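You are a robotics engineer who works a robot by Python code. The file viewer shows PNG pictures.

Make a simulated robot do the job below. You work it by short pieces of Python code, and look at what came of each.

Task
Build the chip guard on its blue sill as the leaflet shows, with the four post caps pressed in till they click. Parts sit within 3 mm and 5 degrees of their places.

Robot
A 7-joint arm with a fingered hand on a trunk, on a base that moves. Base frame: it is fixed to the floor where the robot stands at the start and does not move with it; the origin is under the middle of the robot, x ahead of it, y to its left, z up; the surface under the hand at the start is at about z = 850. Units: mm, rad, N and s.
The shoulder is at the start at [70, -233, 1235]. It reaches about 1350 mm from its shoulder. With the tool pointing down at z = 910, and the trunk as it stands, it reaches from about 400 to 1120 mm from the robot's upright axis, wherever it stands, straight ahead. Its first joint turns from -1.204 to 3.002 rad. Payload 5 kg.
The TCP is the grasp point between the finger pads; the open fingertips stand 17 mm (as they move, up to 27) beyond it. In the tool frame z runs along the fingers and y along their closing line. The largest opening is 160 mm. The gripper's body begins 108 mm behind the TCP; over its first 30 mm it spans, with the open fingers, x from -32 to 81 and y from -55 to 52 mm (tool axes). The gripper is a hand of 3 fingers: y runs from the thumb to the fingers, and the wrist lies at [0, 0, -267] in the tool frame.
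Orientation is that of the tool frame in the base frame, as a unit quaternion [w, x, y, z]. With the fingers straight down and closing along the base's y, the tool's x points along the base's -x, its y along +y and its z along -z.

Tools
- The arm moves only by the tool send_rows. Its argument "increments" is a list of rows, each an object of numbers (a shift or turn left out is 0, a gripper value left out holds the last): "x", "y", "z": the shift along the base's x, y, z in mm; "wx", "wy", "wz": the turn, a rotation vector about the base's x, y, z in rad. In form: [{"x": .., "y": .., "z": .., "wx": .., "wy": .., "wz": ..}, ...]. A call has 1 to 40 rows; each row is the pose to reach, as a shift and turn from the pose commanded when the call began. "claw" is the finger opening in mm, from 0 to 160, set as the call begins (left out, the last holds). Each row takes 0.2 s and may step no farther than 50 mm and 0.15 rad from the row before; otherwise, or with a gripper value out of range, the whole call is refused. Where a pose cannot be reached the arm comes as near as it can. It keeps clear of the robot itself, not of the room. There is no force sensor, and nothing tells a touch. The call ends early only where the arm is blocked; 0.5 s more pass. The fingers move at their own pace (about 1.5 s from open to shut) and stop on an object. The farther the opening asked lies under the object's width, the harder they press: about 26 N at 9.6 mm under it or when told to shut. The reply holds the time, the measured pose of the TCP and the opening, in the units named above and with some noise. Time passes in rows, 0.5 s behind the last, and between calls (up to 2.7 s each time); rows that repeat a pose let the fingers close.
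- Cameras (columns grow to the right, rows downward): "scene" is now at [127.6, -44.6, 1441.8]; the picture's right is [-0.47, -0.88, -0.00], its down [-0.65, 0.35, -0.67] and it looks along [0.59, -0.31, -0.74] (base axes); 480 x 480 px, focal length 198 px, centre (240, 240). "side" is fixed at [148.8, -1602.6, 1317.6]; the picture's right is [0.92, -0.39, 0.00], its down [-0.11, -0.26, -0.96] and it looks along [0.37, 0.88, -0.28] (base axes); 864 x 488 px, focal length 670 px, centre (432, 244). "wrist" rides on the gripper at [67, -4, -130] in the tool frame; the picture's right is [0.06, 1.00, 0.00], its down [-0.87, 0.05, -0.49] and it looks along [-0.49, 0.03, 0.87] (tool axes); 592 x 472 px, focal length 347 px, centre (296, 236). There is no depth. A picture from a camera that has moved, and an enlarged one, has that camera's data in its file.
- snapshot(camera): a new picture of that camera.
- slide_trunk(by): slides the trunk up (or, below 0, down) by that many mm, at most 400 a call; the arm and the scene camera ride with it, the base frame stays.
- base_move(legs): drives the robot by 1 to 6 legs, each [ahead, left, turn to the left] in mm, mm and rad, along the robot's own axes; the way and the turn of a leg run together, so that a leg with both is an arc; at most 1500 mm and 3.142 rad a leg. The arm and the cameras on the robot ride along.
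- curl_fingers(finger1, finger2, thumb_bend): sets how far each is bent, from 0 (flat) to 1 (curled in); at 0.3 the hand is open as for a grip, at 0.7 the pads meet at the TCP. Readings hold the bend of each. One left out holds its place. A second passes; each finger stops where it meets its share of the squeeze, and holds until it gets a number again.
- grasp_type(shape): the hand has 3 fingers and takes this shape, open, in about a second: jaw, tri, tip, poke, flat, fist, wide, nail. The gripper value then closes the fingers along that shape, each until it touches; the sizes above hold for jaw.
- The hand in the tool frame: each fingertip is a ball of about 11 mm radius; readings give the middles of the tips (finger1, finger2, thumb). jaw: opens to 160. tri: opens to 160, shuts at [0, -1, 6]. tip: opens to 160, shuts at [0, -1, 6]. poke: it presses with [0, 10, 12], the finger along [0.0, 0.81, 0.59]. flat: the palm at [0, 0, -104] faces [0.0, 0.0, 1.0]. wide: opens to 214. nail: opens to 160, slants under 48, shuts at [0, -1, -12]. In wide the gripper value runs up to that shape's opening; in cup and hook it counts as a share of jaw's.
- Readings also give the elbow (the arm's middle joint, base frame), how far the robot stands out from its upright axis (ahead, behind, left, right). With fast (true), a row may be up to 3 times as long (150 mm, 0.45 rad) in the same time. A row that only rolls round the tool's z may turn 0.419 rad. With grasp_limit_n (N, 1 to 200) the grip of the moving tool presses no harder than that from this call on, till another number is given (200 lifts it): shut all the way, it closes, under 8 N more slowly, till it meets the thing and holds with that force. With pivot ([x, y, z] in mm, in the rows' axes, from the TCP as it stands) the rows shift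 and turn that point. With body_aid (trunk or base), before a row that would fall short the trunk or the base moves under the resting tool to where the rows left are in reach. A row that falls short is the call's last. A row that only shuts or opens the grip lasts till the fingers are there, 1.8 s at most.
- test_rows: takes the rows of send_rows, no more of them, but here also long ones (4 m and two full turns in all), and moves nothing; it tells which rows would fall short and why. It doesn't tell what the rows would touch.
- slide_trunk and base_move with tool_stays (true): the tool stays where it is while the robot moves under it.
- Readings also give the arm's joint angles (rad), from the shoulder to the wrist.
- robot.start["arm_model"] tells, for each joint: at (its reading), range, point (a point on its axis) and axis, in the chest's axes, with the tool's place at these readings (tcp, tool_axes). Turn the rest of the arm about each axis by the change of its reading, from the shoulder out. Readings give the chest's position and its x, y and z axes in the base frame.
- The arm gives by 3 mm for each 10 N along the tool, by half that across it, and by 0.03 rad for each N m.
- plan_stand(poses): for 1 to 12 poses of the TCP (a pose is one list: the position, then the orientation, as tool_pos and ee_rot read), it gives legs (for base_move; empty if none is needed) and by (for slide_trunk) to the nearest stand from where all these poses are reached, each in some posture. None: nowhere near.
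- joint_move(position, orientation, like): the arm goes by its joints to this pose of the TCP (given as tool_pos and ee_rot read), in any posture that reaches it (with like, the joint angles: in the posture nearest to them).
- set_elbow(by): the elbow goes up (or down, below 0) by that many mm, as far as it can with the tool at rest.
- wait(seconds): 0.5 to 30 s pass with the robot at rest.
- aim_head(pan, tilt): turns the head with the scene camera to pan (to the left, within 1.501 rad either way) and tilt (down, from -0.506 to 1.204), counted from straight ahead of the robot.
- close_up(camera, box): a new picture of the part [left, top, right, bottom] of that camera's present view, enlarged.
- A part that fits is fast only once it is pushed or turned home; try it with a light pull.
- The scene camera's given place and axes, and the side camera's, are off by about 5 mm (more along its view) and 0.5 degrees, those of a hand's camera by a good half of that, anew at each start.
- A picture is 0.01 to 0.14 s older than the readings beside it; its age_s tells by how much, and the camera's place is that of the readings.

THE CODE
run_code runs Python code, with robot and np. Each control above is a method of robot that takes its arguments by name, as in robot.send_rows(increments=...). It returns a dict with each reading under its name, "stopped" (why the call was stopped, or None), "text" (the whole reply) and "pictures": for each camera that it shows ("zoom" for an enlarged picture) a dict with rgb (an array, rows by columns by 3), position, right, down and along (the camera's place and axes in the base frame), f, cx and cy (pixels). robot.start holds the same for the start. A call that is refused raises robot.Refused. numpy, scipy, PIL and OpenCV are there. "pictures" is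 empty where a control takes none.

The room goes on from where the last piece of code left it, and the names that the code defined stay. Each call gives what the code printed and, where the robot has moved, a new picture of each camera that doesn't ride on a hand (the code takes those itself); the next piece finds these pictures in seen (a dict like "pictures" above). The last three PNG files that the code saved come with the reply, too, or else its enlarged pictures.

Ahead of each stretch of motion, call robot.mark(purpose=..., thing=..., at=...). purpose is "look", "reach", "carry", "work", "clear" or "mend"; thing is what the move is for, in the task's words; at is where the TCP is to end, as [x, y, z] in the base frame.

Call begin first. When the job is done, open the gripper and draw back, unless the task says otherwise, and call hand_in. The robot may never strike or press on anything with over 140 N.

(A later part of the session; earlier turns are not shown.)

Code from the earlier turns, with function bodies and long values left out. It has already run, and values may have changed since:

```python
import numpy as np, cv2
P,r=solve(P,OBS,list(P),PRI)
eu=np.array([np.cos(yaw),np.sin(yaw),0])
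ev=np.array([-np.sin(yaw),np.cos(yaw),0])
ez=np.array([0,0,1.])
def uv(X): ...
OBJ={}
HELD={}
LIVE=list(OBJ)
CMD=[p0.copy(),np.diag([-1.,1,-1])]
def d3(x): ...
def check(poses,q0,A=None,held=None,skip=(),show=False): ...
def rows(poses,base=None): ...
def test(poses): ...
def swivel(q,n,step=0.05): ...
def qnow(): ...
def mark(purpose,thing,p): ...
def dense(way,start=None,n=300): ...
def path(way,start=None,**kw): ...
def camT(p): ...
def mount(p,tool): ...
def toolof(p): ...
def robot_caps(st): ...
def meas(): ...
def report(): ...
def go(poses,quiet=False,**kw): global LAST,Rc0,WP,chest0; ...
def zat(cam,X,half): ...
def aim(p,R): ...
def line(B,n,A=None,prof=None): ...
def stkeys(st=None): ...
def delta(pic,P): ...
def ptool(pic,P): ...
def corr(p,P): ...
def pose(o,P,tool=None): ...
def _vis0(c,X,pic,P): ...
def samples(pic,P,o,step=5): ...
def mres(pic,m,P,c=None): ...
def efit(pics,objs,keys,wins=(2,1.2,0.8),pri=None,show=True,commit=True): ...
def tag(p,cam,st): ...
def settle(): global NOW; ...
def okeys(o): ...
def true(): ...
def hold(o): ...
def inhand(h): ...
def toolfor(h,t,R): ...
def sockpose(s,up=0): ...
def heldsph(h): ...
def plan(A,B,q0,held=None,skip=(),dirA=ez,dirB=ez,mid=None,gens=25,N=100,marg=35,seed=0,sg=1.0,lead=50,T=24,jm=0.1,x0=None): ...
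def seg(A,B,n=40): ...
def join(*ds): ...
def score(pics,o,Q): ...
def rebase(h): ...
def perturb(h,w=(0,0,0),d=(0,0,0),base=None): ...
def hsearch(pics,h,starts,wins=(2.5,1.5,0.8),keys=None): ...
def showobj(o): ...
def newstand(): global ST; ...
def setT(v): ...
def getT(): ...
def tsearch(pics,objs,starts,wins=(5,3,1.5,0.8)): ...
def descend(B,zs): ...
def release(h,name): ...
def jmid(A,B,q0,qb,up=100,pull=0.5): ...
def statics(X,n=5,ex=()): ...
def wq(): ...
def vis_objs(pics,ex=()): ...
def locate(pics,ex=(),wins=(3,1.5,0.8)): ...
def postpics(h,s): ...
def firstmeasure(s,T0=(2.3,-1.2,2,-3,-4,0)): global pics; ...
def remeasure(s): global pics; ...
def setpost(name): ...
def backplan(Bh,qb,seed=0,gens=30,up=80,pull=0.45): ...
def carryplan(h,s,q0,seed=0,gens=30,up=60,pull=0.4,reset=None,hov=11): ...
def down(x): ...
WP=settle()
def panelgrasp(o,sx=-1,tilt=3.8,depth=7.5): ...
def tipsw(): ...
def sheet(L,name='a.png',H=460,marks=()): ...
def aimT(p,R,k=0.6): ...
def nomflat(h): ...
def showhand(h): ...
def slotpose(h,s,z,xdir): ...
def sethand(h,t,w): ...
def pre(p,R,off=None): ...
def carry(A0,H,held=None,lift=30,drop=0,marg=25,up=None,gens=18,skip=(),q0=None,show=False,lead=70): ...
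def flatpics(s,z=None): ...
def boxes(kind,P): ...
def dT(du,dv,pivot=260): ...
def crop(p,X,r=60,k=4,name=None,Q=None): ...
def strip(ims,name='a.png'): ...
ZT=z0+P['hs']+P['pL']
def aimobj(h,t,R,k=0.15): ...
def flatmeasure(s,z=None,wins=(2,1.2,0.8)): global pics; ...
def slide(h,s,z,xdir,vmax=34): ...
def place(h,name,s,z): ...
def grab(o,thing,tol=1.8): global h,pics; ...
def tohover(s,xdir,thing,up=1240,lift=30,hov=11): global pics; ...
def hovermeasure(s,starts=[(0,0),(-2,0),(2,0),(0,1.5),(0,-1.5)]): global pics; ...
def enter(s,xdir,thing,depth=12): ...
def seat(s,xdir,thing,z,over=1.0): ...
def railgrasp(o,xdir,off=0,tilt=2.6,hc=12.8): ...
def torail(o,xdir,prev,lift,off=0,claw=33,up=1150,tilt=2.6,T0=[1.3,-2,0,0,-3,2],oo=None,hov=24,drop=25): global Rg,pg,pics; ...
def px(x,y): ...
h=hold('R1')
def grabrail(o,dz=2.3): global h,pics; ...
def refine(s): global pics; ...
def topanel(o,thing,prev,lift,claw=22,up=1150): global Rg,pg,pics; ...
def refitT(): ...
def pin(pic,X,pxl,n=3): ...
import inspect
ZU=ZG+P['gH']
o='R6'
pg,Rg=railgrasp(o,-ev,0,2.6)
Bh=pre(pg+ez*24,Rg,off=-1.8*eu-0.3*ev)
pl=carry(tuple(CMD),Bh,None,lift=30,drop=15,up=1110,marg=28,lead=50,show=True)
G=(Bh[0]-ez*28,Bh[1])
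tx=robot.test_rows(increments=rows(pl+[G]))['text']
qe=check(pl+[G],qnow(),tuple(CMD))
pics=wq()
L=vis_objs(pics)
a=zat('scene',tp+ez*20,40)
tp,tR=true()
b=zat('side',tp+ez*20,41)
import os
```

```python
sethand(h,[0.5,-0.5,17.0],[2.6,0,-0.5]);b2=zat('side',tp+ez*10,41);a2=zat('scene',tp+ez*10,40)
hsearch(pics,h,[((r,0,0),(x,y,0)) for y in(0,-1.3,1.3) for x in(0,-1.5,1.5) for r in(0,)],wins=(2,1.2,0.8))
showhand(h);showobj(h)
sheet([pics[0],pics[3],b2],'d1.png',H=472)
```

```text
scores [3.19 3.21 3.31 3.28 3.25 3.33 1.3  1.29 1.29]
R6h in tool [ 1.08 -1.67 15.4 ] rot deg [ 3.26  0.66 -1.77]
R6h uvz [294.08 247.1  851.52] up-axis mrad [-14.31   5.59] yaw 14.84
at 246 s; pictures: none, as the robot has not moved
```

View /workdir/runs/start0/d1.png

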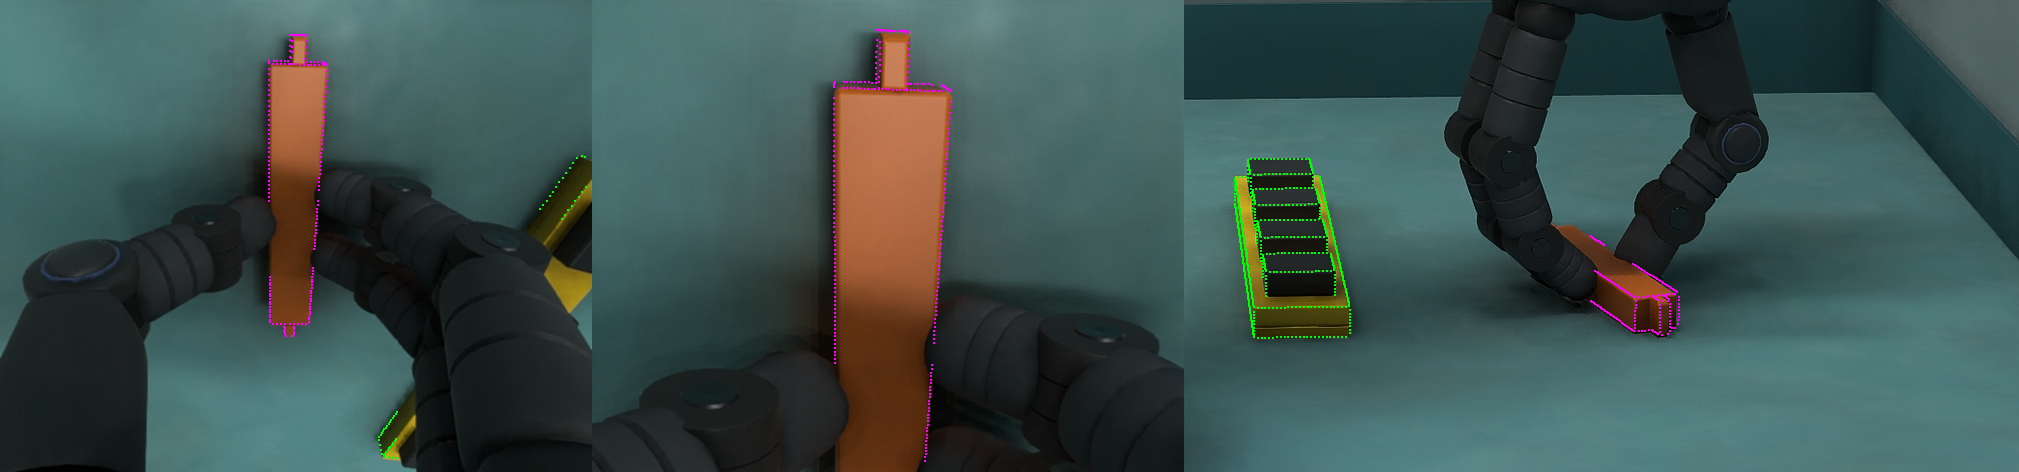

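```python
tohover('R',-eu,'top rail',up=1140,lift=30,hov=9)
hovermeasure('R',starts=[(0,0),(0,1),(0,-1)])
ex=refine('R')
sheet([pics[1],pics[2],ex],'b.png',H=440)
```

```text
rows 18 ikerr 1.0 jmargin [1.39 0.43 0.28 0.38 0.05 1.44 1.69] arm clr 194 hand 5 body 394 held [ 12.  40.  70.  98. 118. 104.  85.  65.  47.  37.  33.  41.  48.  48.  39.  26.  13.   5.] qend [ 1.51  1.1  -1.69  2.05 -1.37 -0.1   1.31]
t 249.8 | tcp uvz [  -1.35  -76.24 1089.85] now-cmd [-3.89 -0.81 -1.2 ] mrad [-4.38  3.8   0.86] | grip 19.1 [[15.2, 17.9, 5.8], [-14.9, 17.8, 5.1], [-0.6, -18.8, 3.0]] | q [ 1.73  1.07 -1.99  2.07 -1.24 -0.07  1.35] elbow [-137. -477. 1576.]
T scores [2.92 2.96 2.72 2.99 2.91] [ 1.56  0.99 -0.36 -2.16  1.29  2.75]
T [ 1.56  0.99 -0.35 -2.19  1.21  2.94] ['S', 'tB', 'mL', 'BR', 'FR', 'FL', 'pL', 'gL'] scores [3.59 3.85 3.24 3.2  2.05 3.48 1.5  2.97]
scores [4.02 4.01 4.02]
R6h in tool [ 1.42 -1.42 16.03] rot deg [ 1.51 -0.23 -1.51]
R6h uvz [  -1.53  -75.39 1073.36] up-axis mrad [-11.88 -23.7 ] yaw -0.05
scores [3.68 3.98 4.02 3.96 3.74]
R6h in tool [ 1.4  -1.25 16.05] rot deg [ 0.83 -0.26 -1.5 ]
R6h uvz [  -1.49  -75.19 1073.36] up-axis mrad [-12.52 -35.43] yaw -0.04
at 250 s; pictures: scene, side, a.png, b.png
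```

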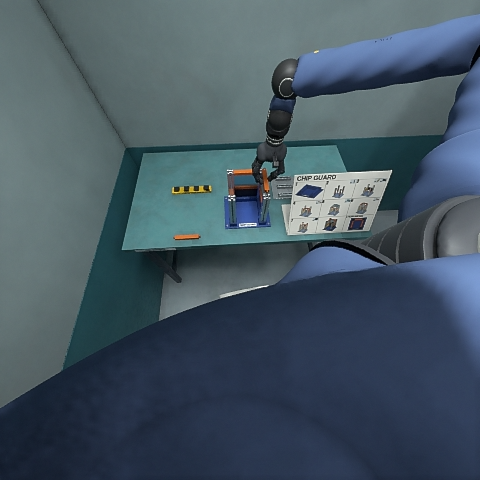

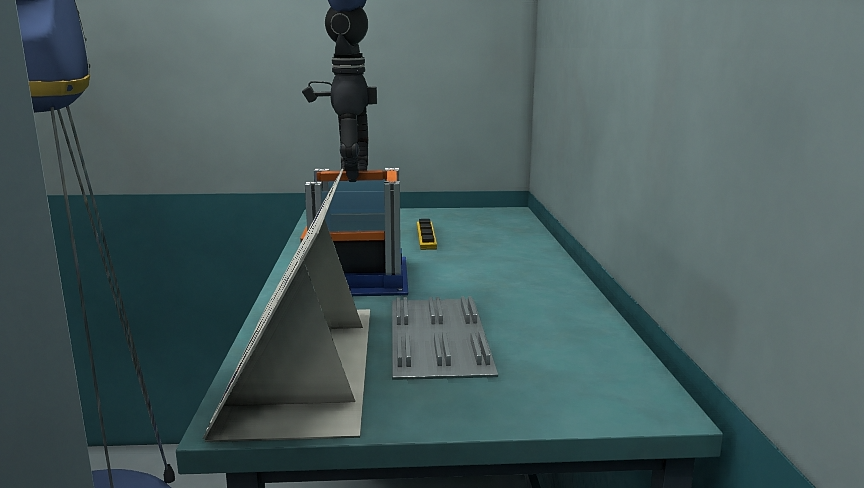

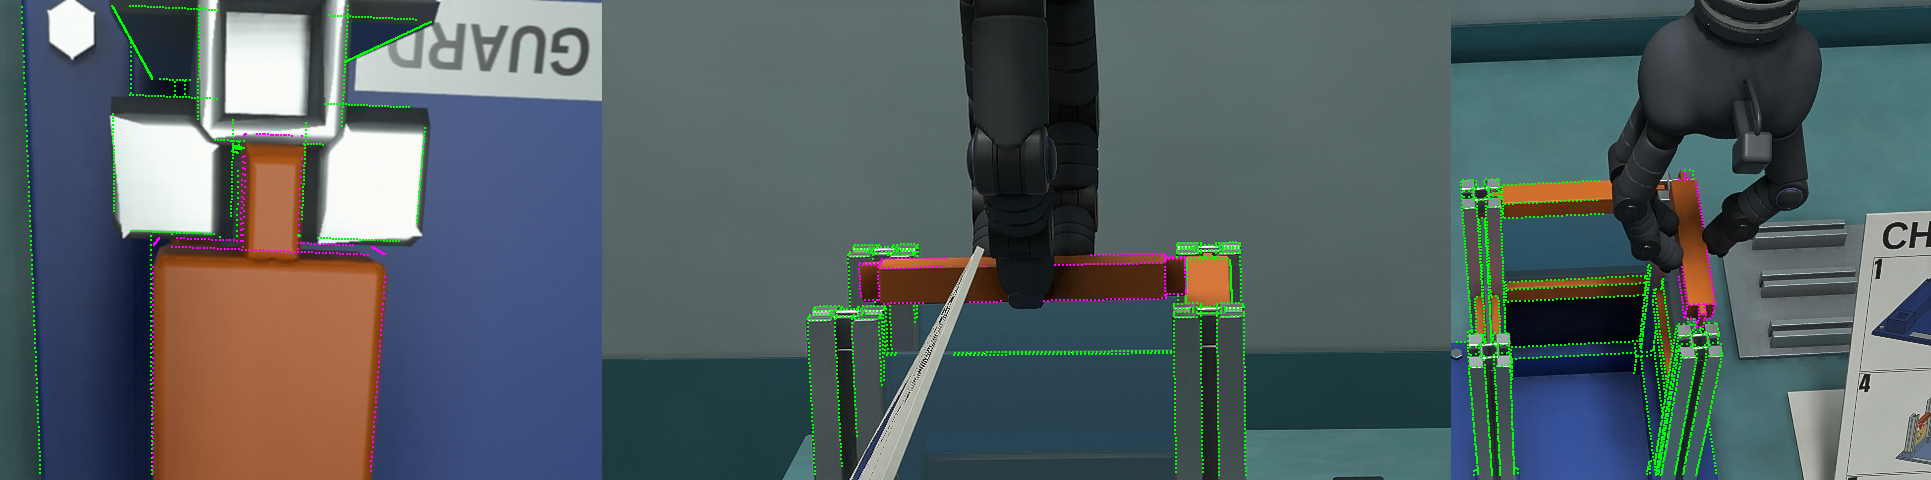

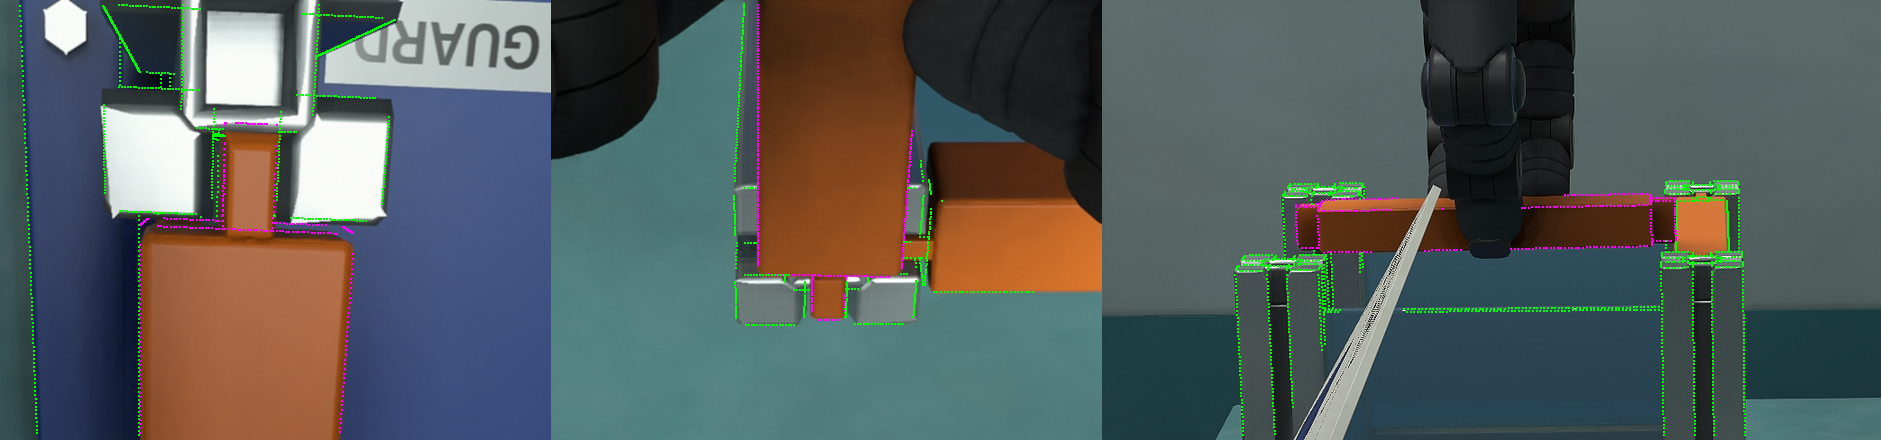

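```python
sethand(h,[1.05,-1.45,16.05],[1.8,-0.25,-1.5]);showobj(h)
ok=enter('R',-eu,'top rail',depth=8)
if ok: seat('R',-eu,'top rail',ZU+0.6,over=0.7)
sheet([pics[1],pics[6],pics[7]],H=480)
```

```text
R6h uvz [  -1.15  -75.41 1073.36] up-axis mrad [-12.06 -18.48] yaw -0.04
t 251.3 | tcp uvz [   0.4   -73.96 1077.17] now-cmd [-3.2   1.03  0.71] mrad [-1.16  0.96 -0.12] | grip 19.1 [[15.2, 15.9, 6.2], [-14.9, 17.8, 5.1], [0.8, -19.1, 3.3]] | q [ 1.71  1.04 -1.99  2.05 -1.24 -0.07  1.34] elbow [-132. -471. 1572.]
T [ 1.26  0.03 -1.14 -1.88  2.85  2.35] ['S', 'tB', 'mL', 'BR', 'FR', 'FL', 'pL', 'gL', 'pR', 'gR'] scores [2.79 3.79 3.71 2.77 2.21 3.43 2.15 3.39 0.   0.59]
R6h in tool [ 0.9  -1.47 16.02] rot deg [ 1.59 -0.36 -1.49]
R6h uvz [   0.54  -74.67 1060.  ] up-axis mrad [-1.97 -7.21] yaw -0.18
score 4.06760557386041
entered True
t 252.4 | tcp uvz [   0.21  -73.62 1068.14] now-cmd [-2.87  1.58  2.72] mrad [-1.88  0.15 -1.78] | grip 19.2 [[15.2, 15.9, 6.2], [-14.9, 17.8, 5.1], [0.8, -19.1, 3.3]] | q [ 1.69  1.04 -1.99  2.04 -1.23 -0.08  1.34] elbow [-126. -465. 1568.]
T [ 0.22 -0.31 -1.68 -0.94  3.89  0.9 ] ['S', 'tB', 'mL', 'BR', 'FR', 'FL', 'pL', 'gL', 'pR', 'gR'] scores [2.98 3.91 3.78 2.94 2.   3.62 2.56 4.63 0.26 0.52]
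R6h in tool [ 1.23 -1.17 15.92] rot deg [ 0.24 -0.34 -1.48]
R6h uvz [  -0.86  -74.62 1050.56] up-axis mrad [  0.09 -22.38] yaw -0.17
score 4.240377844886338
wanted z 1049.663330996808
at 252 s; pictures: scene, side, a.png
```

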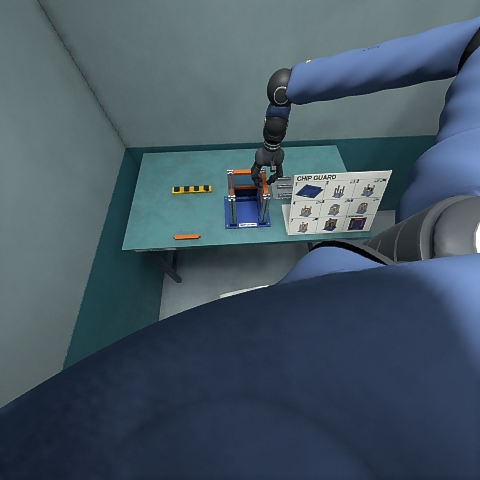

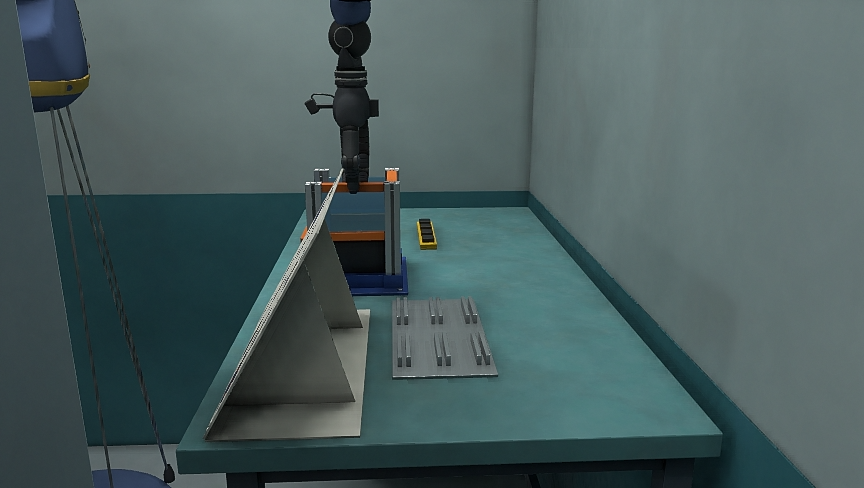

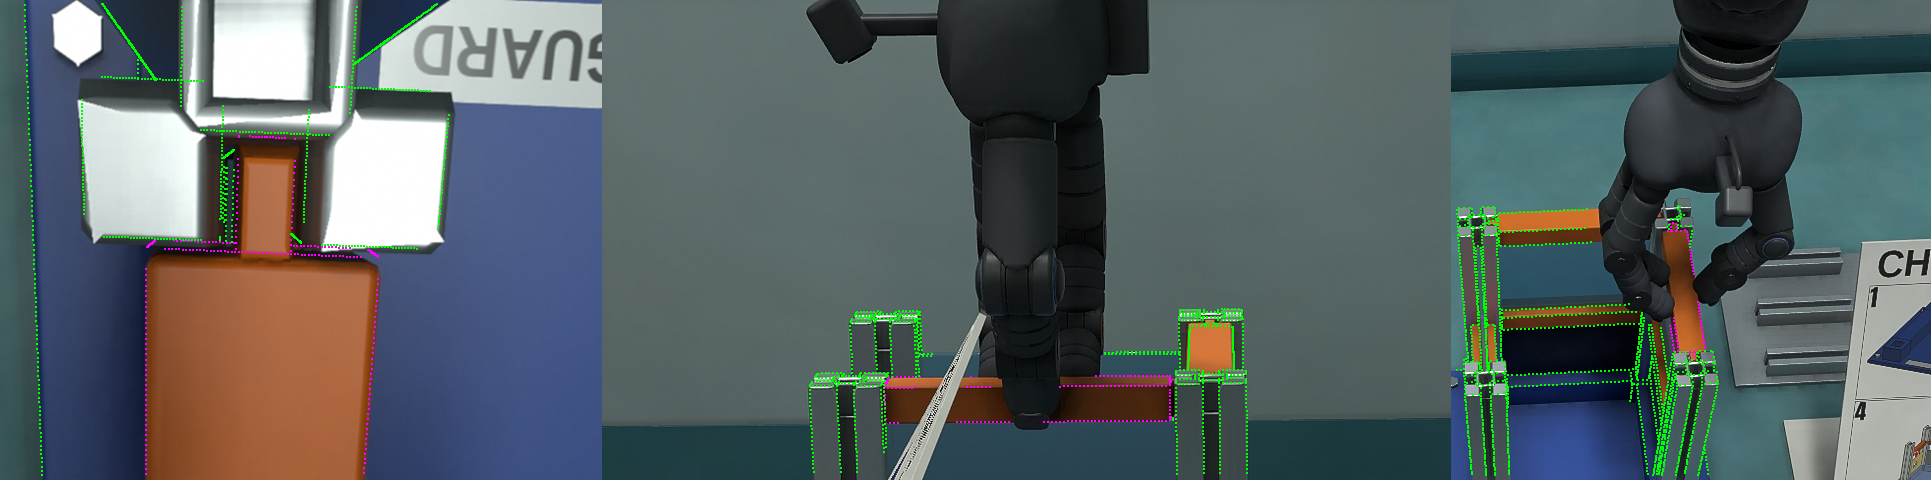

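```python
place(h,'tR','R',ZU+0.8)
o='R5';pg,Rg=railgrasp(o,-ev,0,2.6);Bh=pre(pg+ez*24,Rg,off=-1.8*eu-0.3*ev)
pl=carry(tuple(CMD),Bh,None,lift=30,drop=15,up=1120,marg=28,lead=50,show=True)
tx=robot.test_rows(increments=rows(pl))['text'];print(tx)
for p,R in pl: print(uv(p).round(),d3(R[:,0]).round(2),d3(R[:,2]).round(2))
```

```text
rows 17 ikerr 0.0 jmargin [1.2  0.64 0.5  0.44 0.17 1.86 1.65] arm clr 225 hand 10 body 400 held  qend [ 1.46  0.24 -2.07  1.74 -1.06 -0.14  0.25]
0 tcp [   3.  -75. 1081.] z [-0.    0.03 -1.  ] x [-1.    0.03  0.  ] w [   2.  -84. 1448.] el [-128. -470. 1573.] clr 296.0 10.0
3 tcp [ -13.    2. 1129.] z [-0.01  0.03 -1.  ] x [-0.97 -0.25  0.  ] w [ -17.   -6. 1497.] el [ -93. -412. 1601.] clr 358.0 44.0
6 tcp [ -35.   95. 1110.] z [-0.03  0.03 -1.  ] x [-0.79 -0.61  0.  ] w [ -34.   88. 1478.] el [ -50. -320. 1599.] clr 360.0 31.0
9 tcp [ -65.  184. 1060.] z [-0.04  0.02 -1.  ] x [-0.49 -0.87  0.  ] w [ -57.  181. 1428.] el [ -23. -217. 1574.] clr 320.0 63.0
12 tcp [-111.  270.  976.] z [-0.04  0.01 -1.  ] x [-0.15 -0.99  0.  ] w [ -94.  274. 1343.] el [ -17. -105. 1522.] clr 275.0 84.0
15 tcp [-141.  310.  901.] z [-0.05  0.   -1.  ] x [-0. -1.  0.] w [-120.  316. 1267.] el [ -27.  -46. 1471.] clr 231.0 19.0
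every row is in reach
fingertips at the last pose, as now bent (base frame): [[478.0, 29.0, 888.0], [487.0, 58.0, 889.0], [516.0, 32.0, 889.0]]
[   3.  -75. 1081.] [-1.    0.03  0.  ] [-0.    0.03 -1.  ]
[   1.  -68. 1109.] [-1.    0.01  0.  ] [-0.    0.03 -1.  ]
[  -6.  -32. 1125.] [-0.99 -0.12  0.  ] [-0.01  0.03 -1.  ]
[ -13.    2. 1129.] [-0.97 -0.25  0.  ] [-0.01  0.03 -1.  ]
[ -20.   34. 1126.] [-0.92 -0.38  0.  ] [-0.02  0.03 -1.  ]
[ -27.   65. 1120.] [-0.87 -0.5   0.  ] [-0.02  0.03 -1.  ]
[ -35.   95. 1110.] [-0.79 -0.61  0.  ] [-0.03  0.03 -1.  ]
[ -44.  124. 1097.] [-0.7  -0.71  0.  ] [-0.03  0.02 -1.  ]
[ -54.  154. 1080.] [-0.6 -0.8  0. ] [-0.03  0.02 -1.  ]
[ -65.  184. 1060.] [-0.49 -0.87  0.  ] [-0.04  0.02 -1.  ]
[ -79.  214. 1035.] [-0.37 -0.93  0.  ] [-0.04  0.01 -1.  ]
[ -94.  244. 1006.] [-0.25 -0.97  0.  ] [-0.04  0.01 -1.  ]
[-111.  270.  976.] [-0.15 -0.99  0.  ] [-0.04  0.01 -1.  ]
[-127.  294.  943.] [-0.06 -1.    0.  ] [-0.04  0.   -1.  ]
[-139.  307.  918.] [-0.01 -1.    0.  ] [-0.05  0.   -1.  ]
[-141.  310.  901.] [-0. -1.  0.] [-0.05  0.   -1.  ]
[-141.  310.  893.] [-0. -1.  0.] [-0.05  0.   -1.  ]
at 252 s; pictures: scene, side
```

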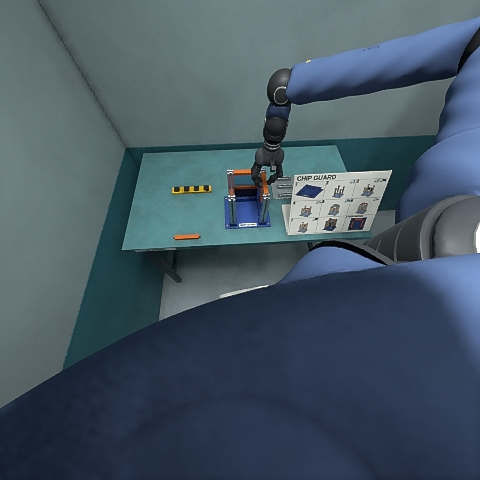

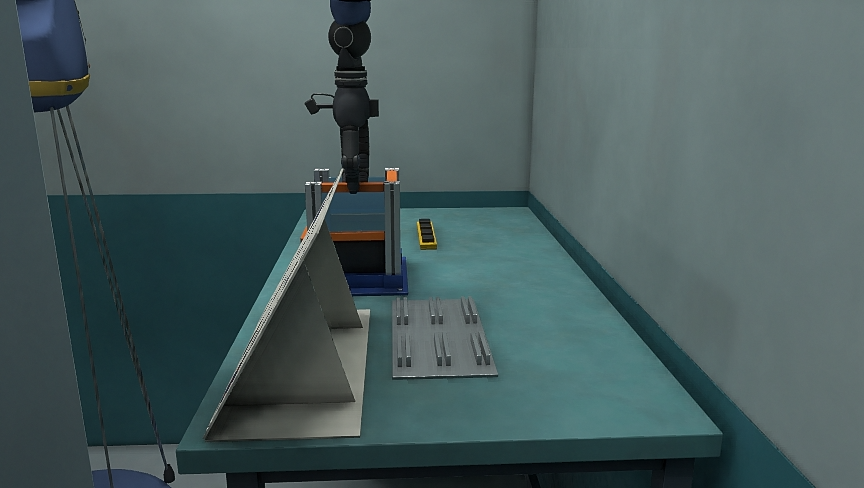

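```python
mark('clear','top rail',CMD[0]);go([tuple(CMD)],claw=31,quiet=True)
mark('reach','top rail',pg);go(pl)
pics=wq();setT([1.2,-2,-0.5,0,-2,1]);L=vis_objs(pics)
tsearch(pics,[o]+[x for x in L if OBJ[x]!='pane' and x!=o][:4],[np.zeros(3),eu*2,-eu*2,ev*2,-ev*2]);locate(pics,wins=(1.5,0.8))
print('err',d3(true()[0]-pg))
tp,tR=true()
a=zat('scene',tp+ez*20,40)
sheet([pics[0],pics[3],a],H=472)
```

```text
t 257.3 | tcp uvz [-145.96  311.    893.82] now-cmd [-4.75  1.01  0.86] mrad [ 0.87 -4.08  3.64] | grip 30.6 [[14.4, 25.4, 5.4], [-15.1, 25.8, 7.0], [0.0, -26.5, 5.1]] | q [ 1.46  0.24 -2.08  1.74 -1.05 -0.16  0.24] elbow [ -27.  -46. 1466.]
T scores [3.62 3.78 3.56 3.62 3.54] [ 1.93 -1.84 -3.44  6.58  7.47  1.31]
T [ 1.95 -1.79 -3.48  6.01  7.67  1.34] ['R5'] scores [3.78]
err [-0.51  0.28 21.37]
at 257 s; pictures: scene, side, a.png
```

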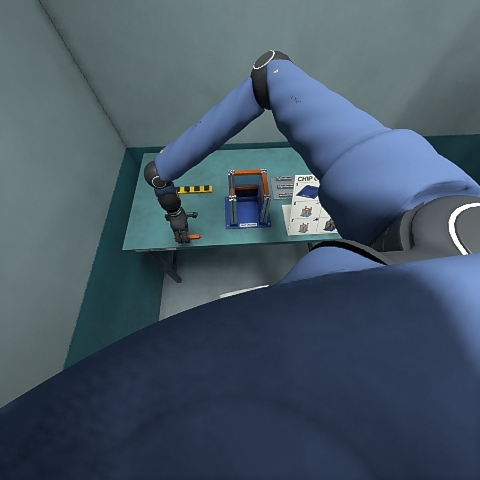

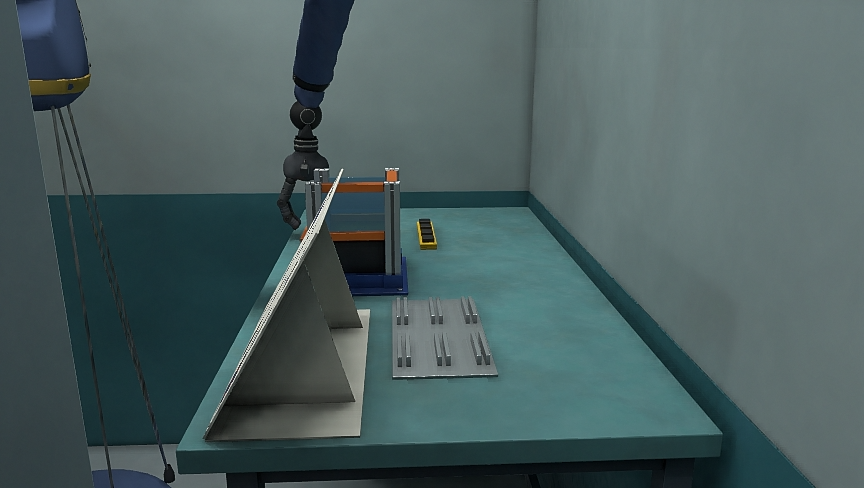

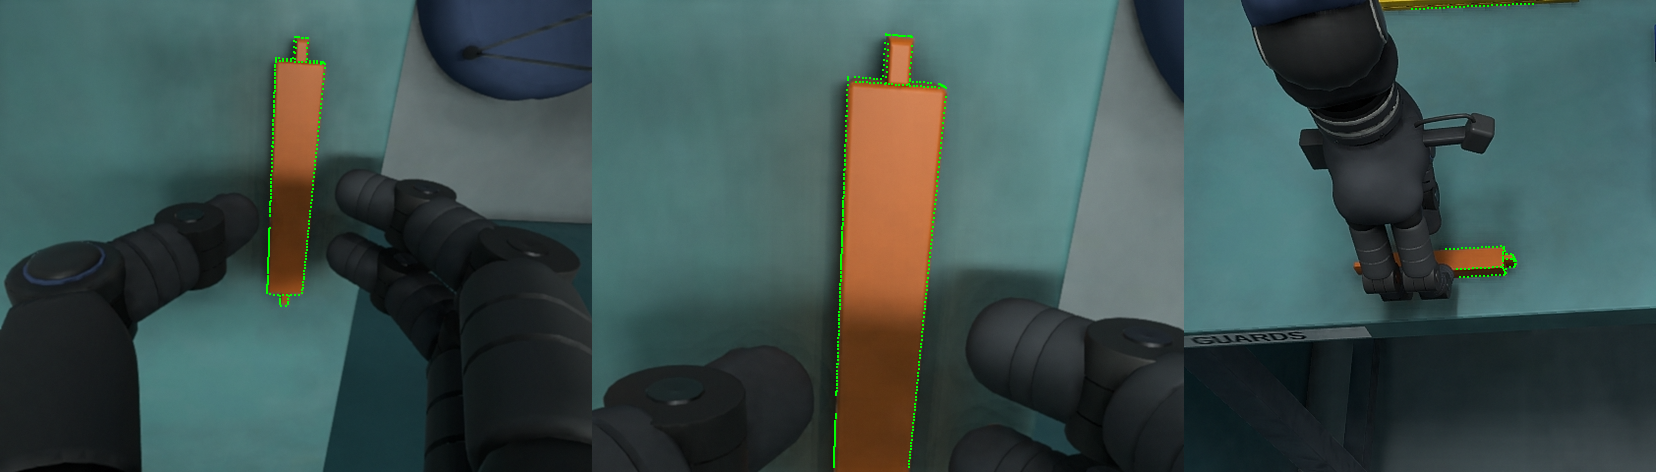

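```python
T=getT();T[2]=-1.6;setT(T)
B=aimT(pg-ez*2.2,Rg,k=0.15);print(uv(B[0]));mark('reach','top rail',pg);go(line(B,4))
pics=wq();locate(pics);e=d3(true()[0]-pg);print('err',e)
assert abs((true()[0]-pg)@Rg[:,1])<2.8 and e[2]<1.2
go([tuple(CMD)],claw=0);h=hold('R5');WP['objs']=list(LIVE)
pics=wq();sethand(h,[0.5,-1.4,16.5],[2.6,0,-0.8])
hsearch(pics,h,[((0,0,0),(x,y,0)) for y in(0,-1.3,1.3) for x in(0,-1.5,1.5)],wins=(2,1.2,0.8));showhand(h)
sheet([pics[0],pics[3],pics[4]],H=472)
```

```text
[-141.11  309.73  867.59]
t 258.5 | tcp uvz [-144.72  311.02  868.99] now-cmd [-3.61  1.29  1.4 ] mrad [ 5.2  -5.48 -2.26] | grip 30.8 [[14.4, 25.4, 5.4], [-15.1, 25.8, 7.0], [0.0, -26.5, 5.1]] | q [ 1.44  0.23 -2.1   1.71 -1.02 -0.17  0.24] elbow [ -32.  -41. 1451.]
T [ 1.31 -1.82 -1.    5.69 -3.04  1.93] ['R5'] scores [3.54]
err [ 0.14  0.06 -0.97]
t 260.1 | tcp uvz [-145.42  311.64  868.2 ] now-cmd [-4.31  1.91  0.61] mrad [ 4.99 -2.59 -0.9 ] | grip 16.8 [[14.9, 18.1, 5.6], [-14.3, 16.2, 6.0], [0.0, -18.9, 4.7]] | q [ 1.44  0.23 -2.1   1.71 -1.02 -0.17  0.24] elbow [ -29.  -40. 1450.]
scores [1.48 1.44 1.58 1.69 1.66 1.46 1.79 1.74 1.67]
R5h in tool [-0.59  0.85 17.14] rot deg [ 1.12 -0.22 -0.1 ]
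at 260 s; pictures: scene, side, a.png
```

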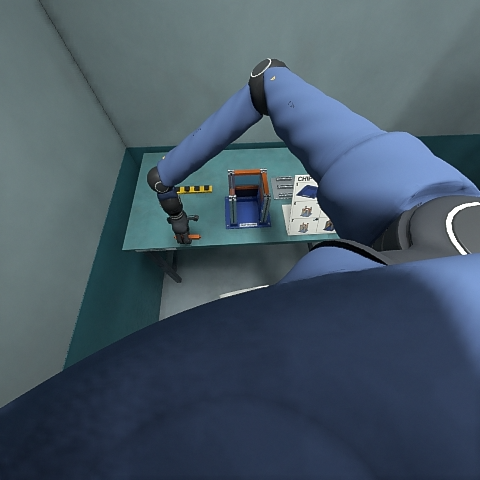

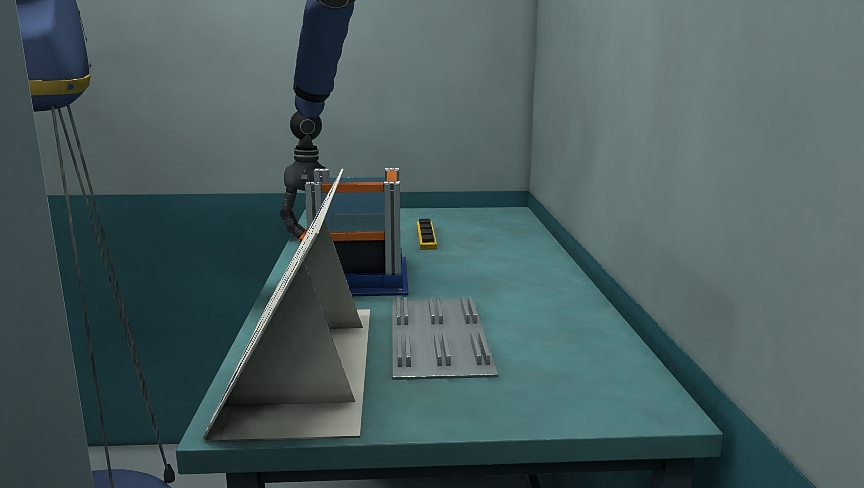

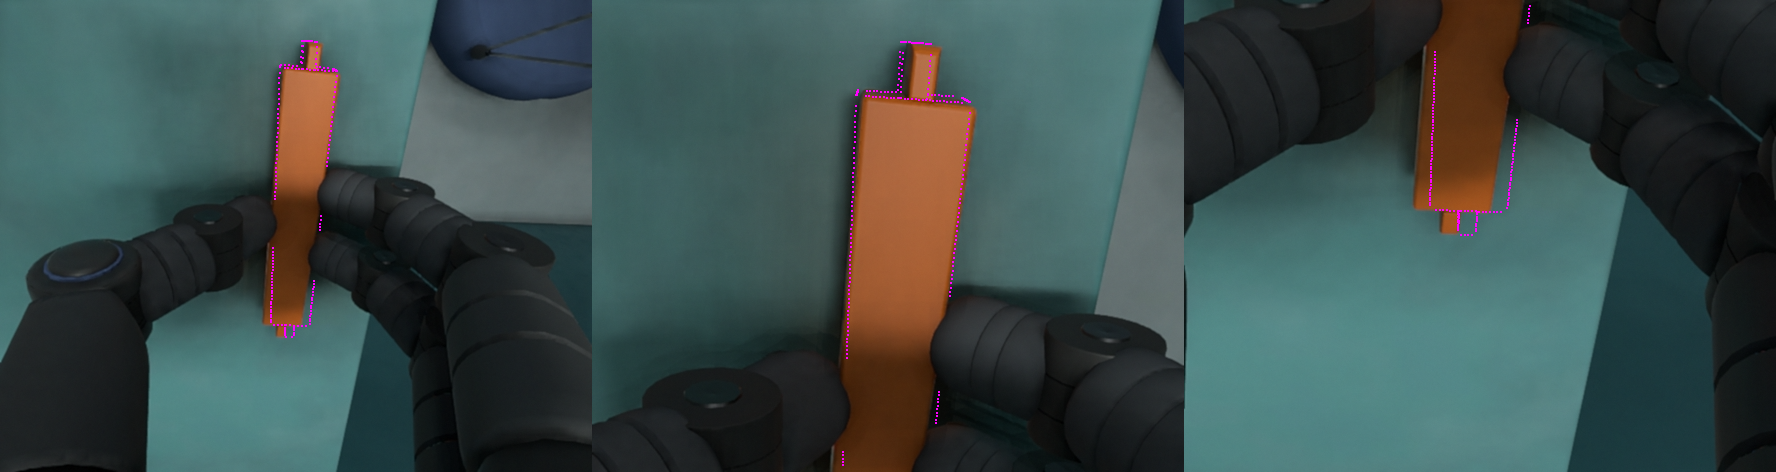

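```python
sethand(h,[-0.5,-0.5,17.0],[2.6,0,2.0])
hsearch(pics,h,[((0,0,r),(0,y,0)) for y in(0,-0.8,0.8) for r in(0,-1,1)],wins=(2,1.2,0.8));showhand(h)
assert score(pics,h,P)>2.8
tohover('L',-eu,'top rail',up=1130,lift=30,hov=10)
hovermeasure('L',starts=[(0,0),(0,1),(0,-1)])
ex=refine('L')
sheet([pics[1],pics[2],ex],'b.png',H=440)
```

```text
scores [3.51 3.51 3.51 3.51 3.51 3.51 3.51 3.49 3.19]
R5h in tool [-0.43 -1.2  16.38] rot deg [2.28 0.33 2.56]
rows 15 ikerr 0.0 jmargin [1.28 0.64 0.48 0.52 0.19 1.85 1.53] arm clr 217 hand 5 body 397 held [11. 39. 60. 81. 98. 86. 75. 65. 54. 43. 35. 29. 24. 14.  6.] qend [ 1.66  0.8  -1.9   1.99 -1.26 -0.05  1.47]
t 263.6 | tcp uvz [  -4.87   76.37 1094.16] now-cmd [-5.9   2.05  1.19] mrad [-1.13  1.82  2.81] | grip 16.8 [[14.9, 18.1, 5.6], [-14.3, 16.2, 6.0], [0.0, -18.9, 4.7]] | q [ 1.72  0.78 -1.97  2.   -1.22 -0.03  1.49] elbow [ -57. -335. 1591.]
T scores [2.66 2.65 2.68 2.67 1.94] [ 1.87  0.68 -0.54 -3.8  -0.49 -1.79]
T [ 1.98  0.68 -0.57 -3.88  0.   -1.61] ['S', 'mB', 'tB', 'mL', 'mR', 'tR', 'BR', 'BL', 'FR', 'FL', 'gL', 'pR', 'gR'] scores [2.83 4.08 3.53 4.67 4.43 2.69 1.01 2.87 2.84 1.49 0.49 0.53 3.33]
scores [3.73 3.73 3.73]
R5h in tool [-0.35 -1.14 16.5 ] rot deg [1.81 0.11 2.33]
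R5h uvz [  -2.73   77.11 1077.09] up-axis mrad [-3.1  -3.76] yaw 0.31
scores [3.45 3.84 3.84 3.83 3.77]
R5h in tool [-0.59 -1.02 16.57] rot deg [1.32 0.06 2.35]
R5h uvz [  -2.62   77.25 1077.14] up-axis mrad [ -4.06 -12.3 ] yaw 0.31
at 264 s; pictures: scene, side, a.png, b.png
```

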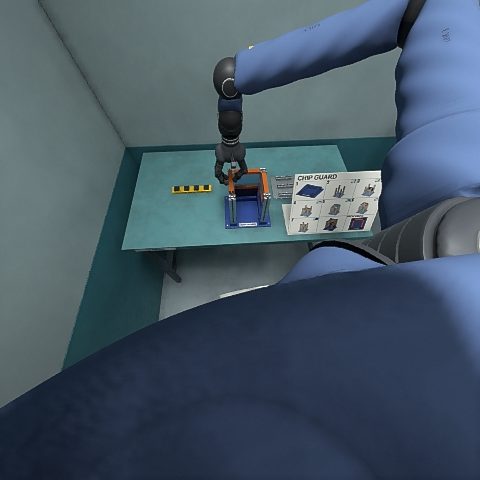

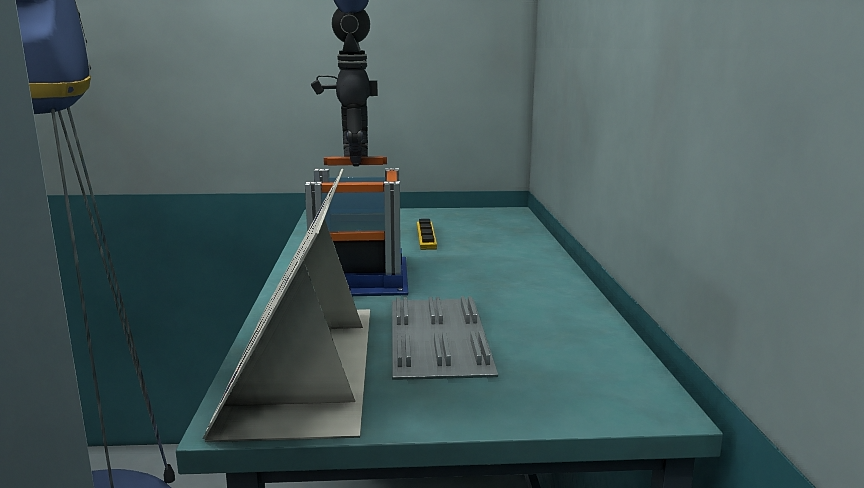

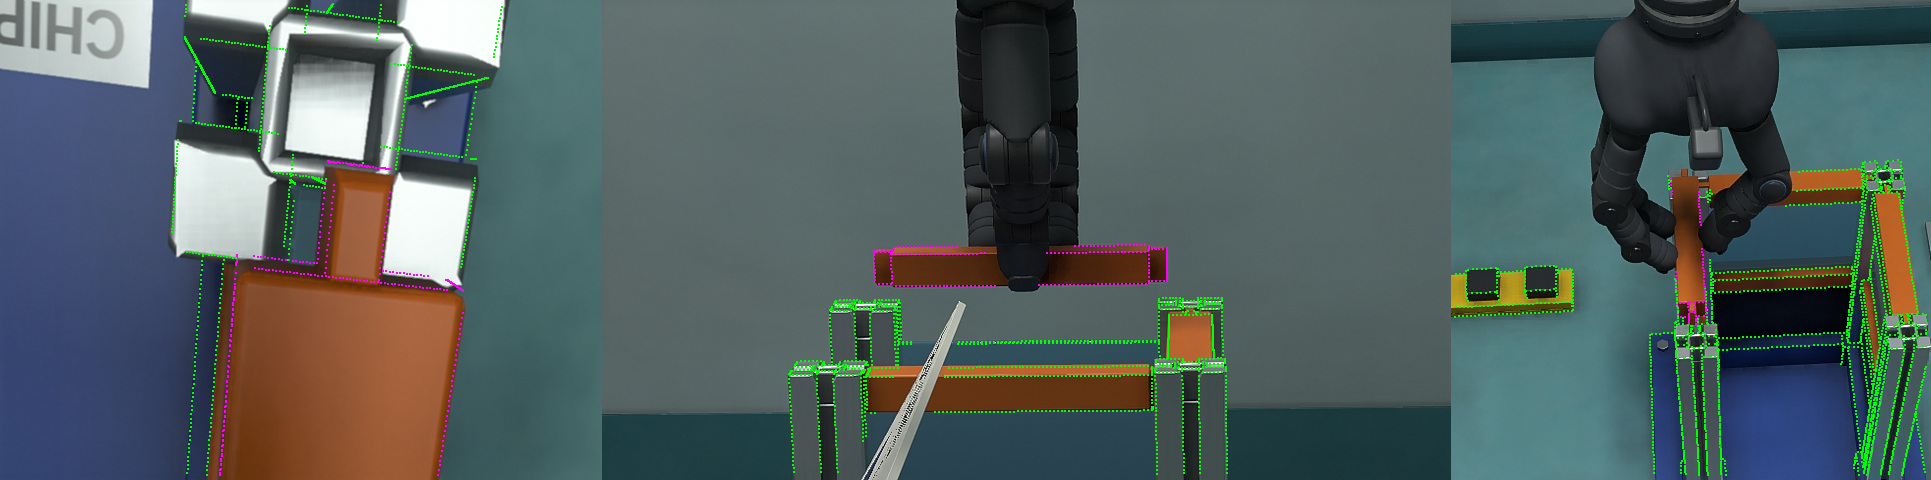

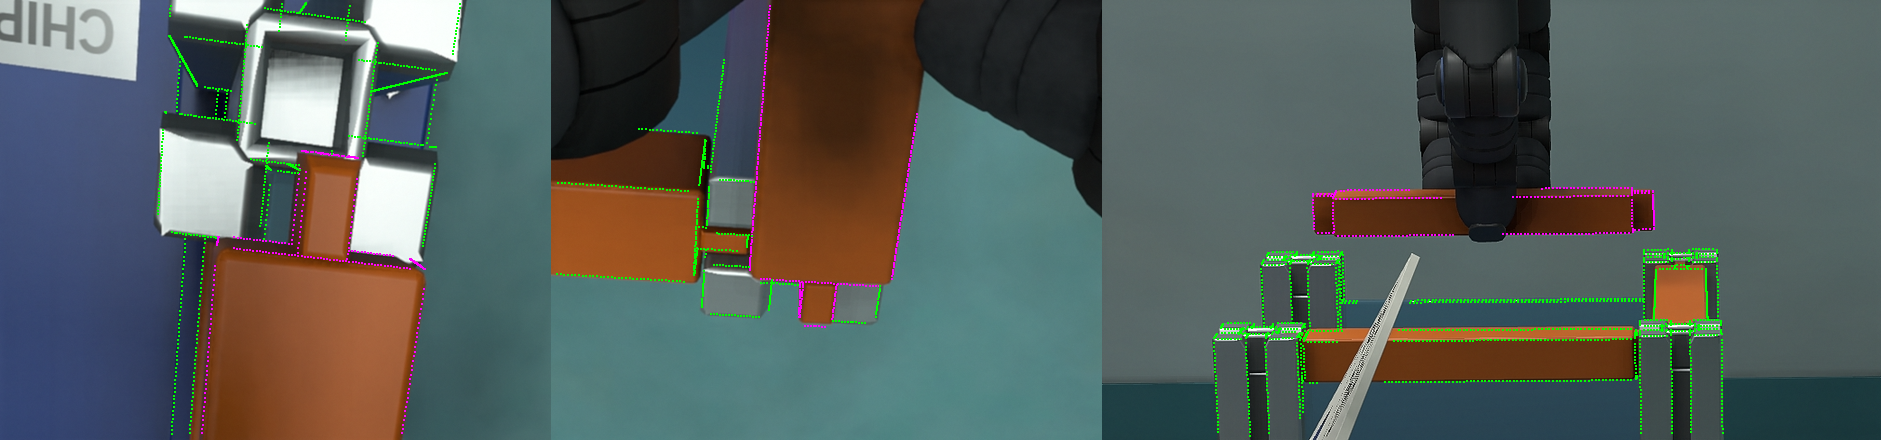

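```python
B=aimobj(h,*slotpose(h,'L',ZT+2.5,-eu),k=0.4);mark('carry','top rail',B[0]);go(descend(B,[0.35,0.75,1.0]))
flatmeasure('L');ex=refine('L')
sheet([pics[1],pics[2],ex],'b.png',H=440)
```

```text
t 264.4 | tcp uvz [  -1.76   74.63 1086.29] now-cmd [-3.93  1.88  0.79] mrad [-4.07  0.03 -1.89] | grip 16.8 [[14.9, 18.1, 5.6], [-14.3, 16.2, 6.0], [0.0, -18.9, 4.7]] | q [ 1.71  0.76 -1.98  1.99 -1.23 -0.04  1.5 ] elbow [ -53. -333. 1587.]
T [ 1.48  0.01 -1.66 -4.88  0.66 -2.67] ['S', 'tB', 'mR', 'tR', 'BR', 'BL', 'FR', 'FL', 'pL', 'gL', 'pR', 'gR'] scores [2.57 3.52 4.14 3.58 1.12 2.79 3.04 1.39 0.   0.48 0.75 3.11]
R5h in tool [-0.44 -1.22 16.27] rot deg [1.94 0.24 2.27]
R5h uvz [  -0.49   74.18 1068.7 ] up-axis mrad [-0.21 14.42] yaw -0.18
score 3.6848344838944436
scores [3.31 3.68 3.67 3.64 3.41]
R5h in tool [-0.59 -0.99 16.52] rot deg [ 1.06 -0.04  2.3 ]
R5h uvz [  -0.49   74.41 1068.78] up-axis mrad [-2.6  -1.54] yaw -0.18
at 264 s; pictures: scene, side, b.png
```

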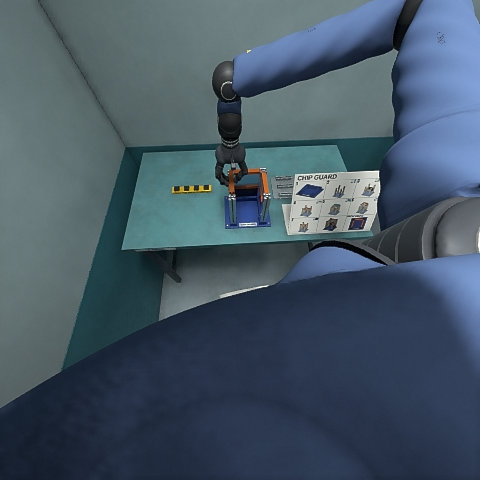

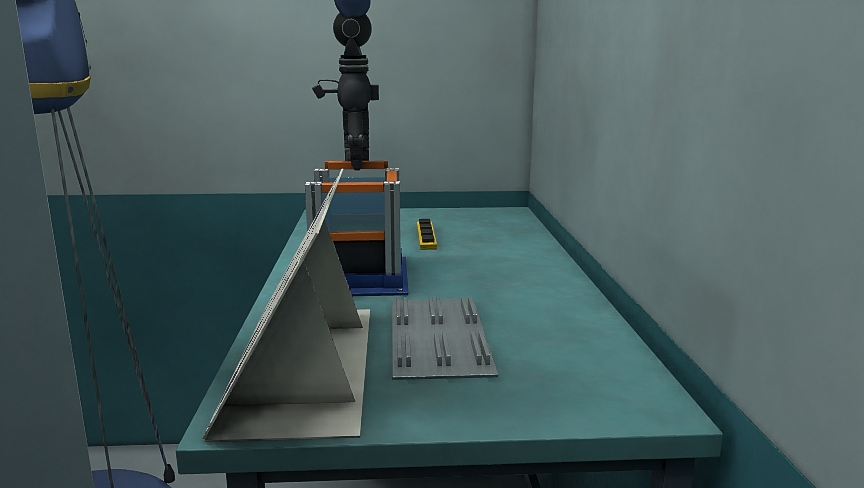

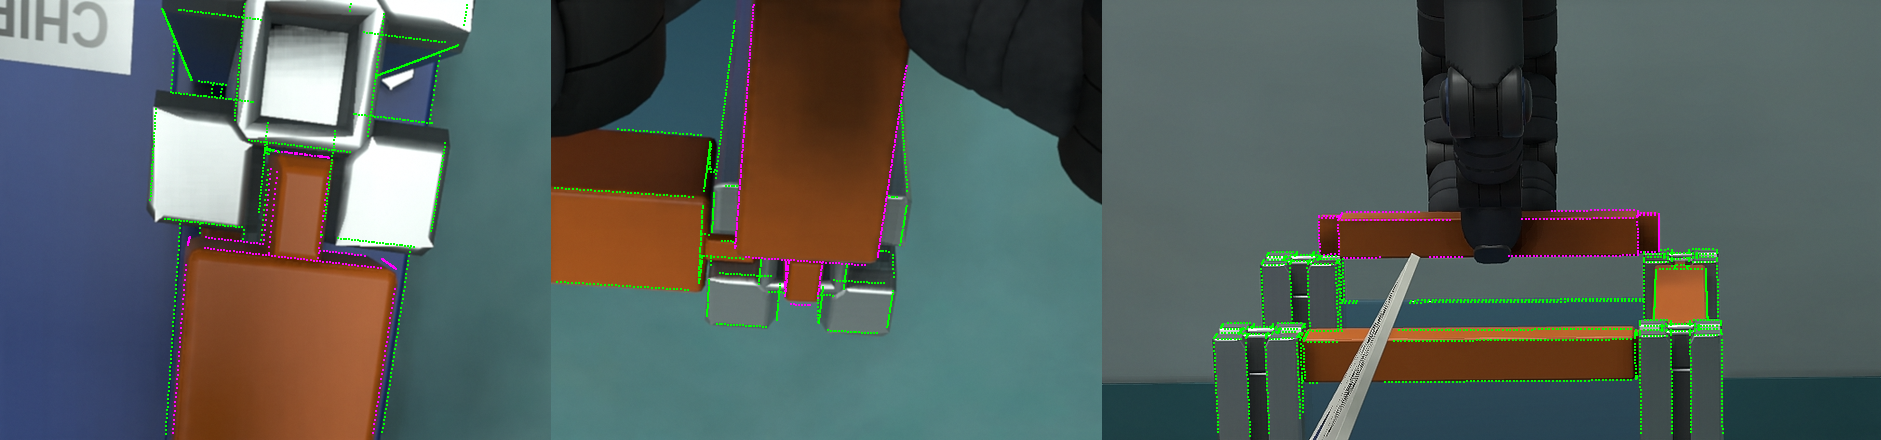

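```python
t,R=slotpose(h,'L',ZU+0.1,-eu);B=aimobj(h,t-eu*0.3,R,k=0.1);mark('carry','top rail',B[0]);go(descend(B,[0.1,0.28,0.52,0.76,0.92,1.0]))
flatmeasure('L',ZT+10)
sheet([pics[1],pics[6],pics[7]],H=480)
```

```text
t 265.9 | tcp uvz [   0.09   75.6  1066.83] now-cmd [-2.12  2.15  0.89] mrad [-2.26 -3.25 -5.59] | grip 16.9 [[14.9, 18.1, 5.6], [-14.3, 16.2, 6.0], [0.0, -18.9, 4.7]] | q [ 1.7   0.76 -2.    1.97 -1.2  -0.05  1.49] elbow [ -53. -327. 1582.]
T [-0.09 -0.1   0.37 -2.48 -1.22  0.69] ['S', 'tB', 'mR', 'BR', 'BL', 'FR', 'FL', 'gL', 'pR', 'gR'] scores [3.05 3.5  4.5  1.15 2.3  3.52 1.84 0.21 0.24 3.35]
R5h in tool [-0.59 -0.95 16.49] rot deg [1.02 0.14 2.17]
R5h uvz [   0.66   74.84 1050.71] up-axis mrad [-1.06 -3.59] yaw 0.05
score 3.908400743577505
at 266 s; pictures: scene, side, a.png
```

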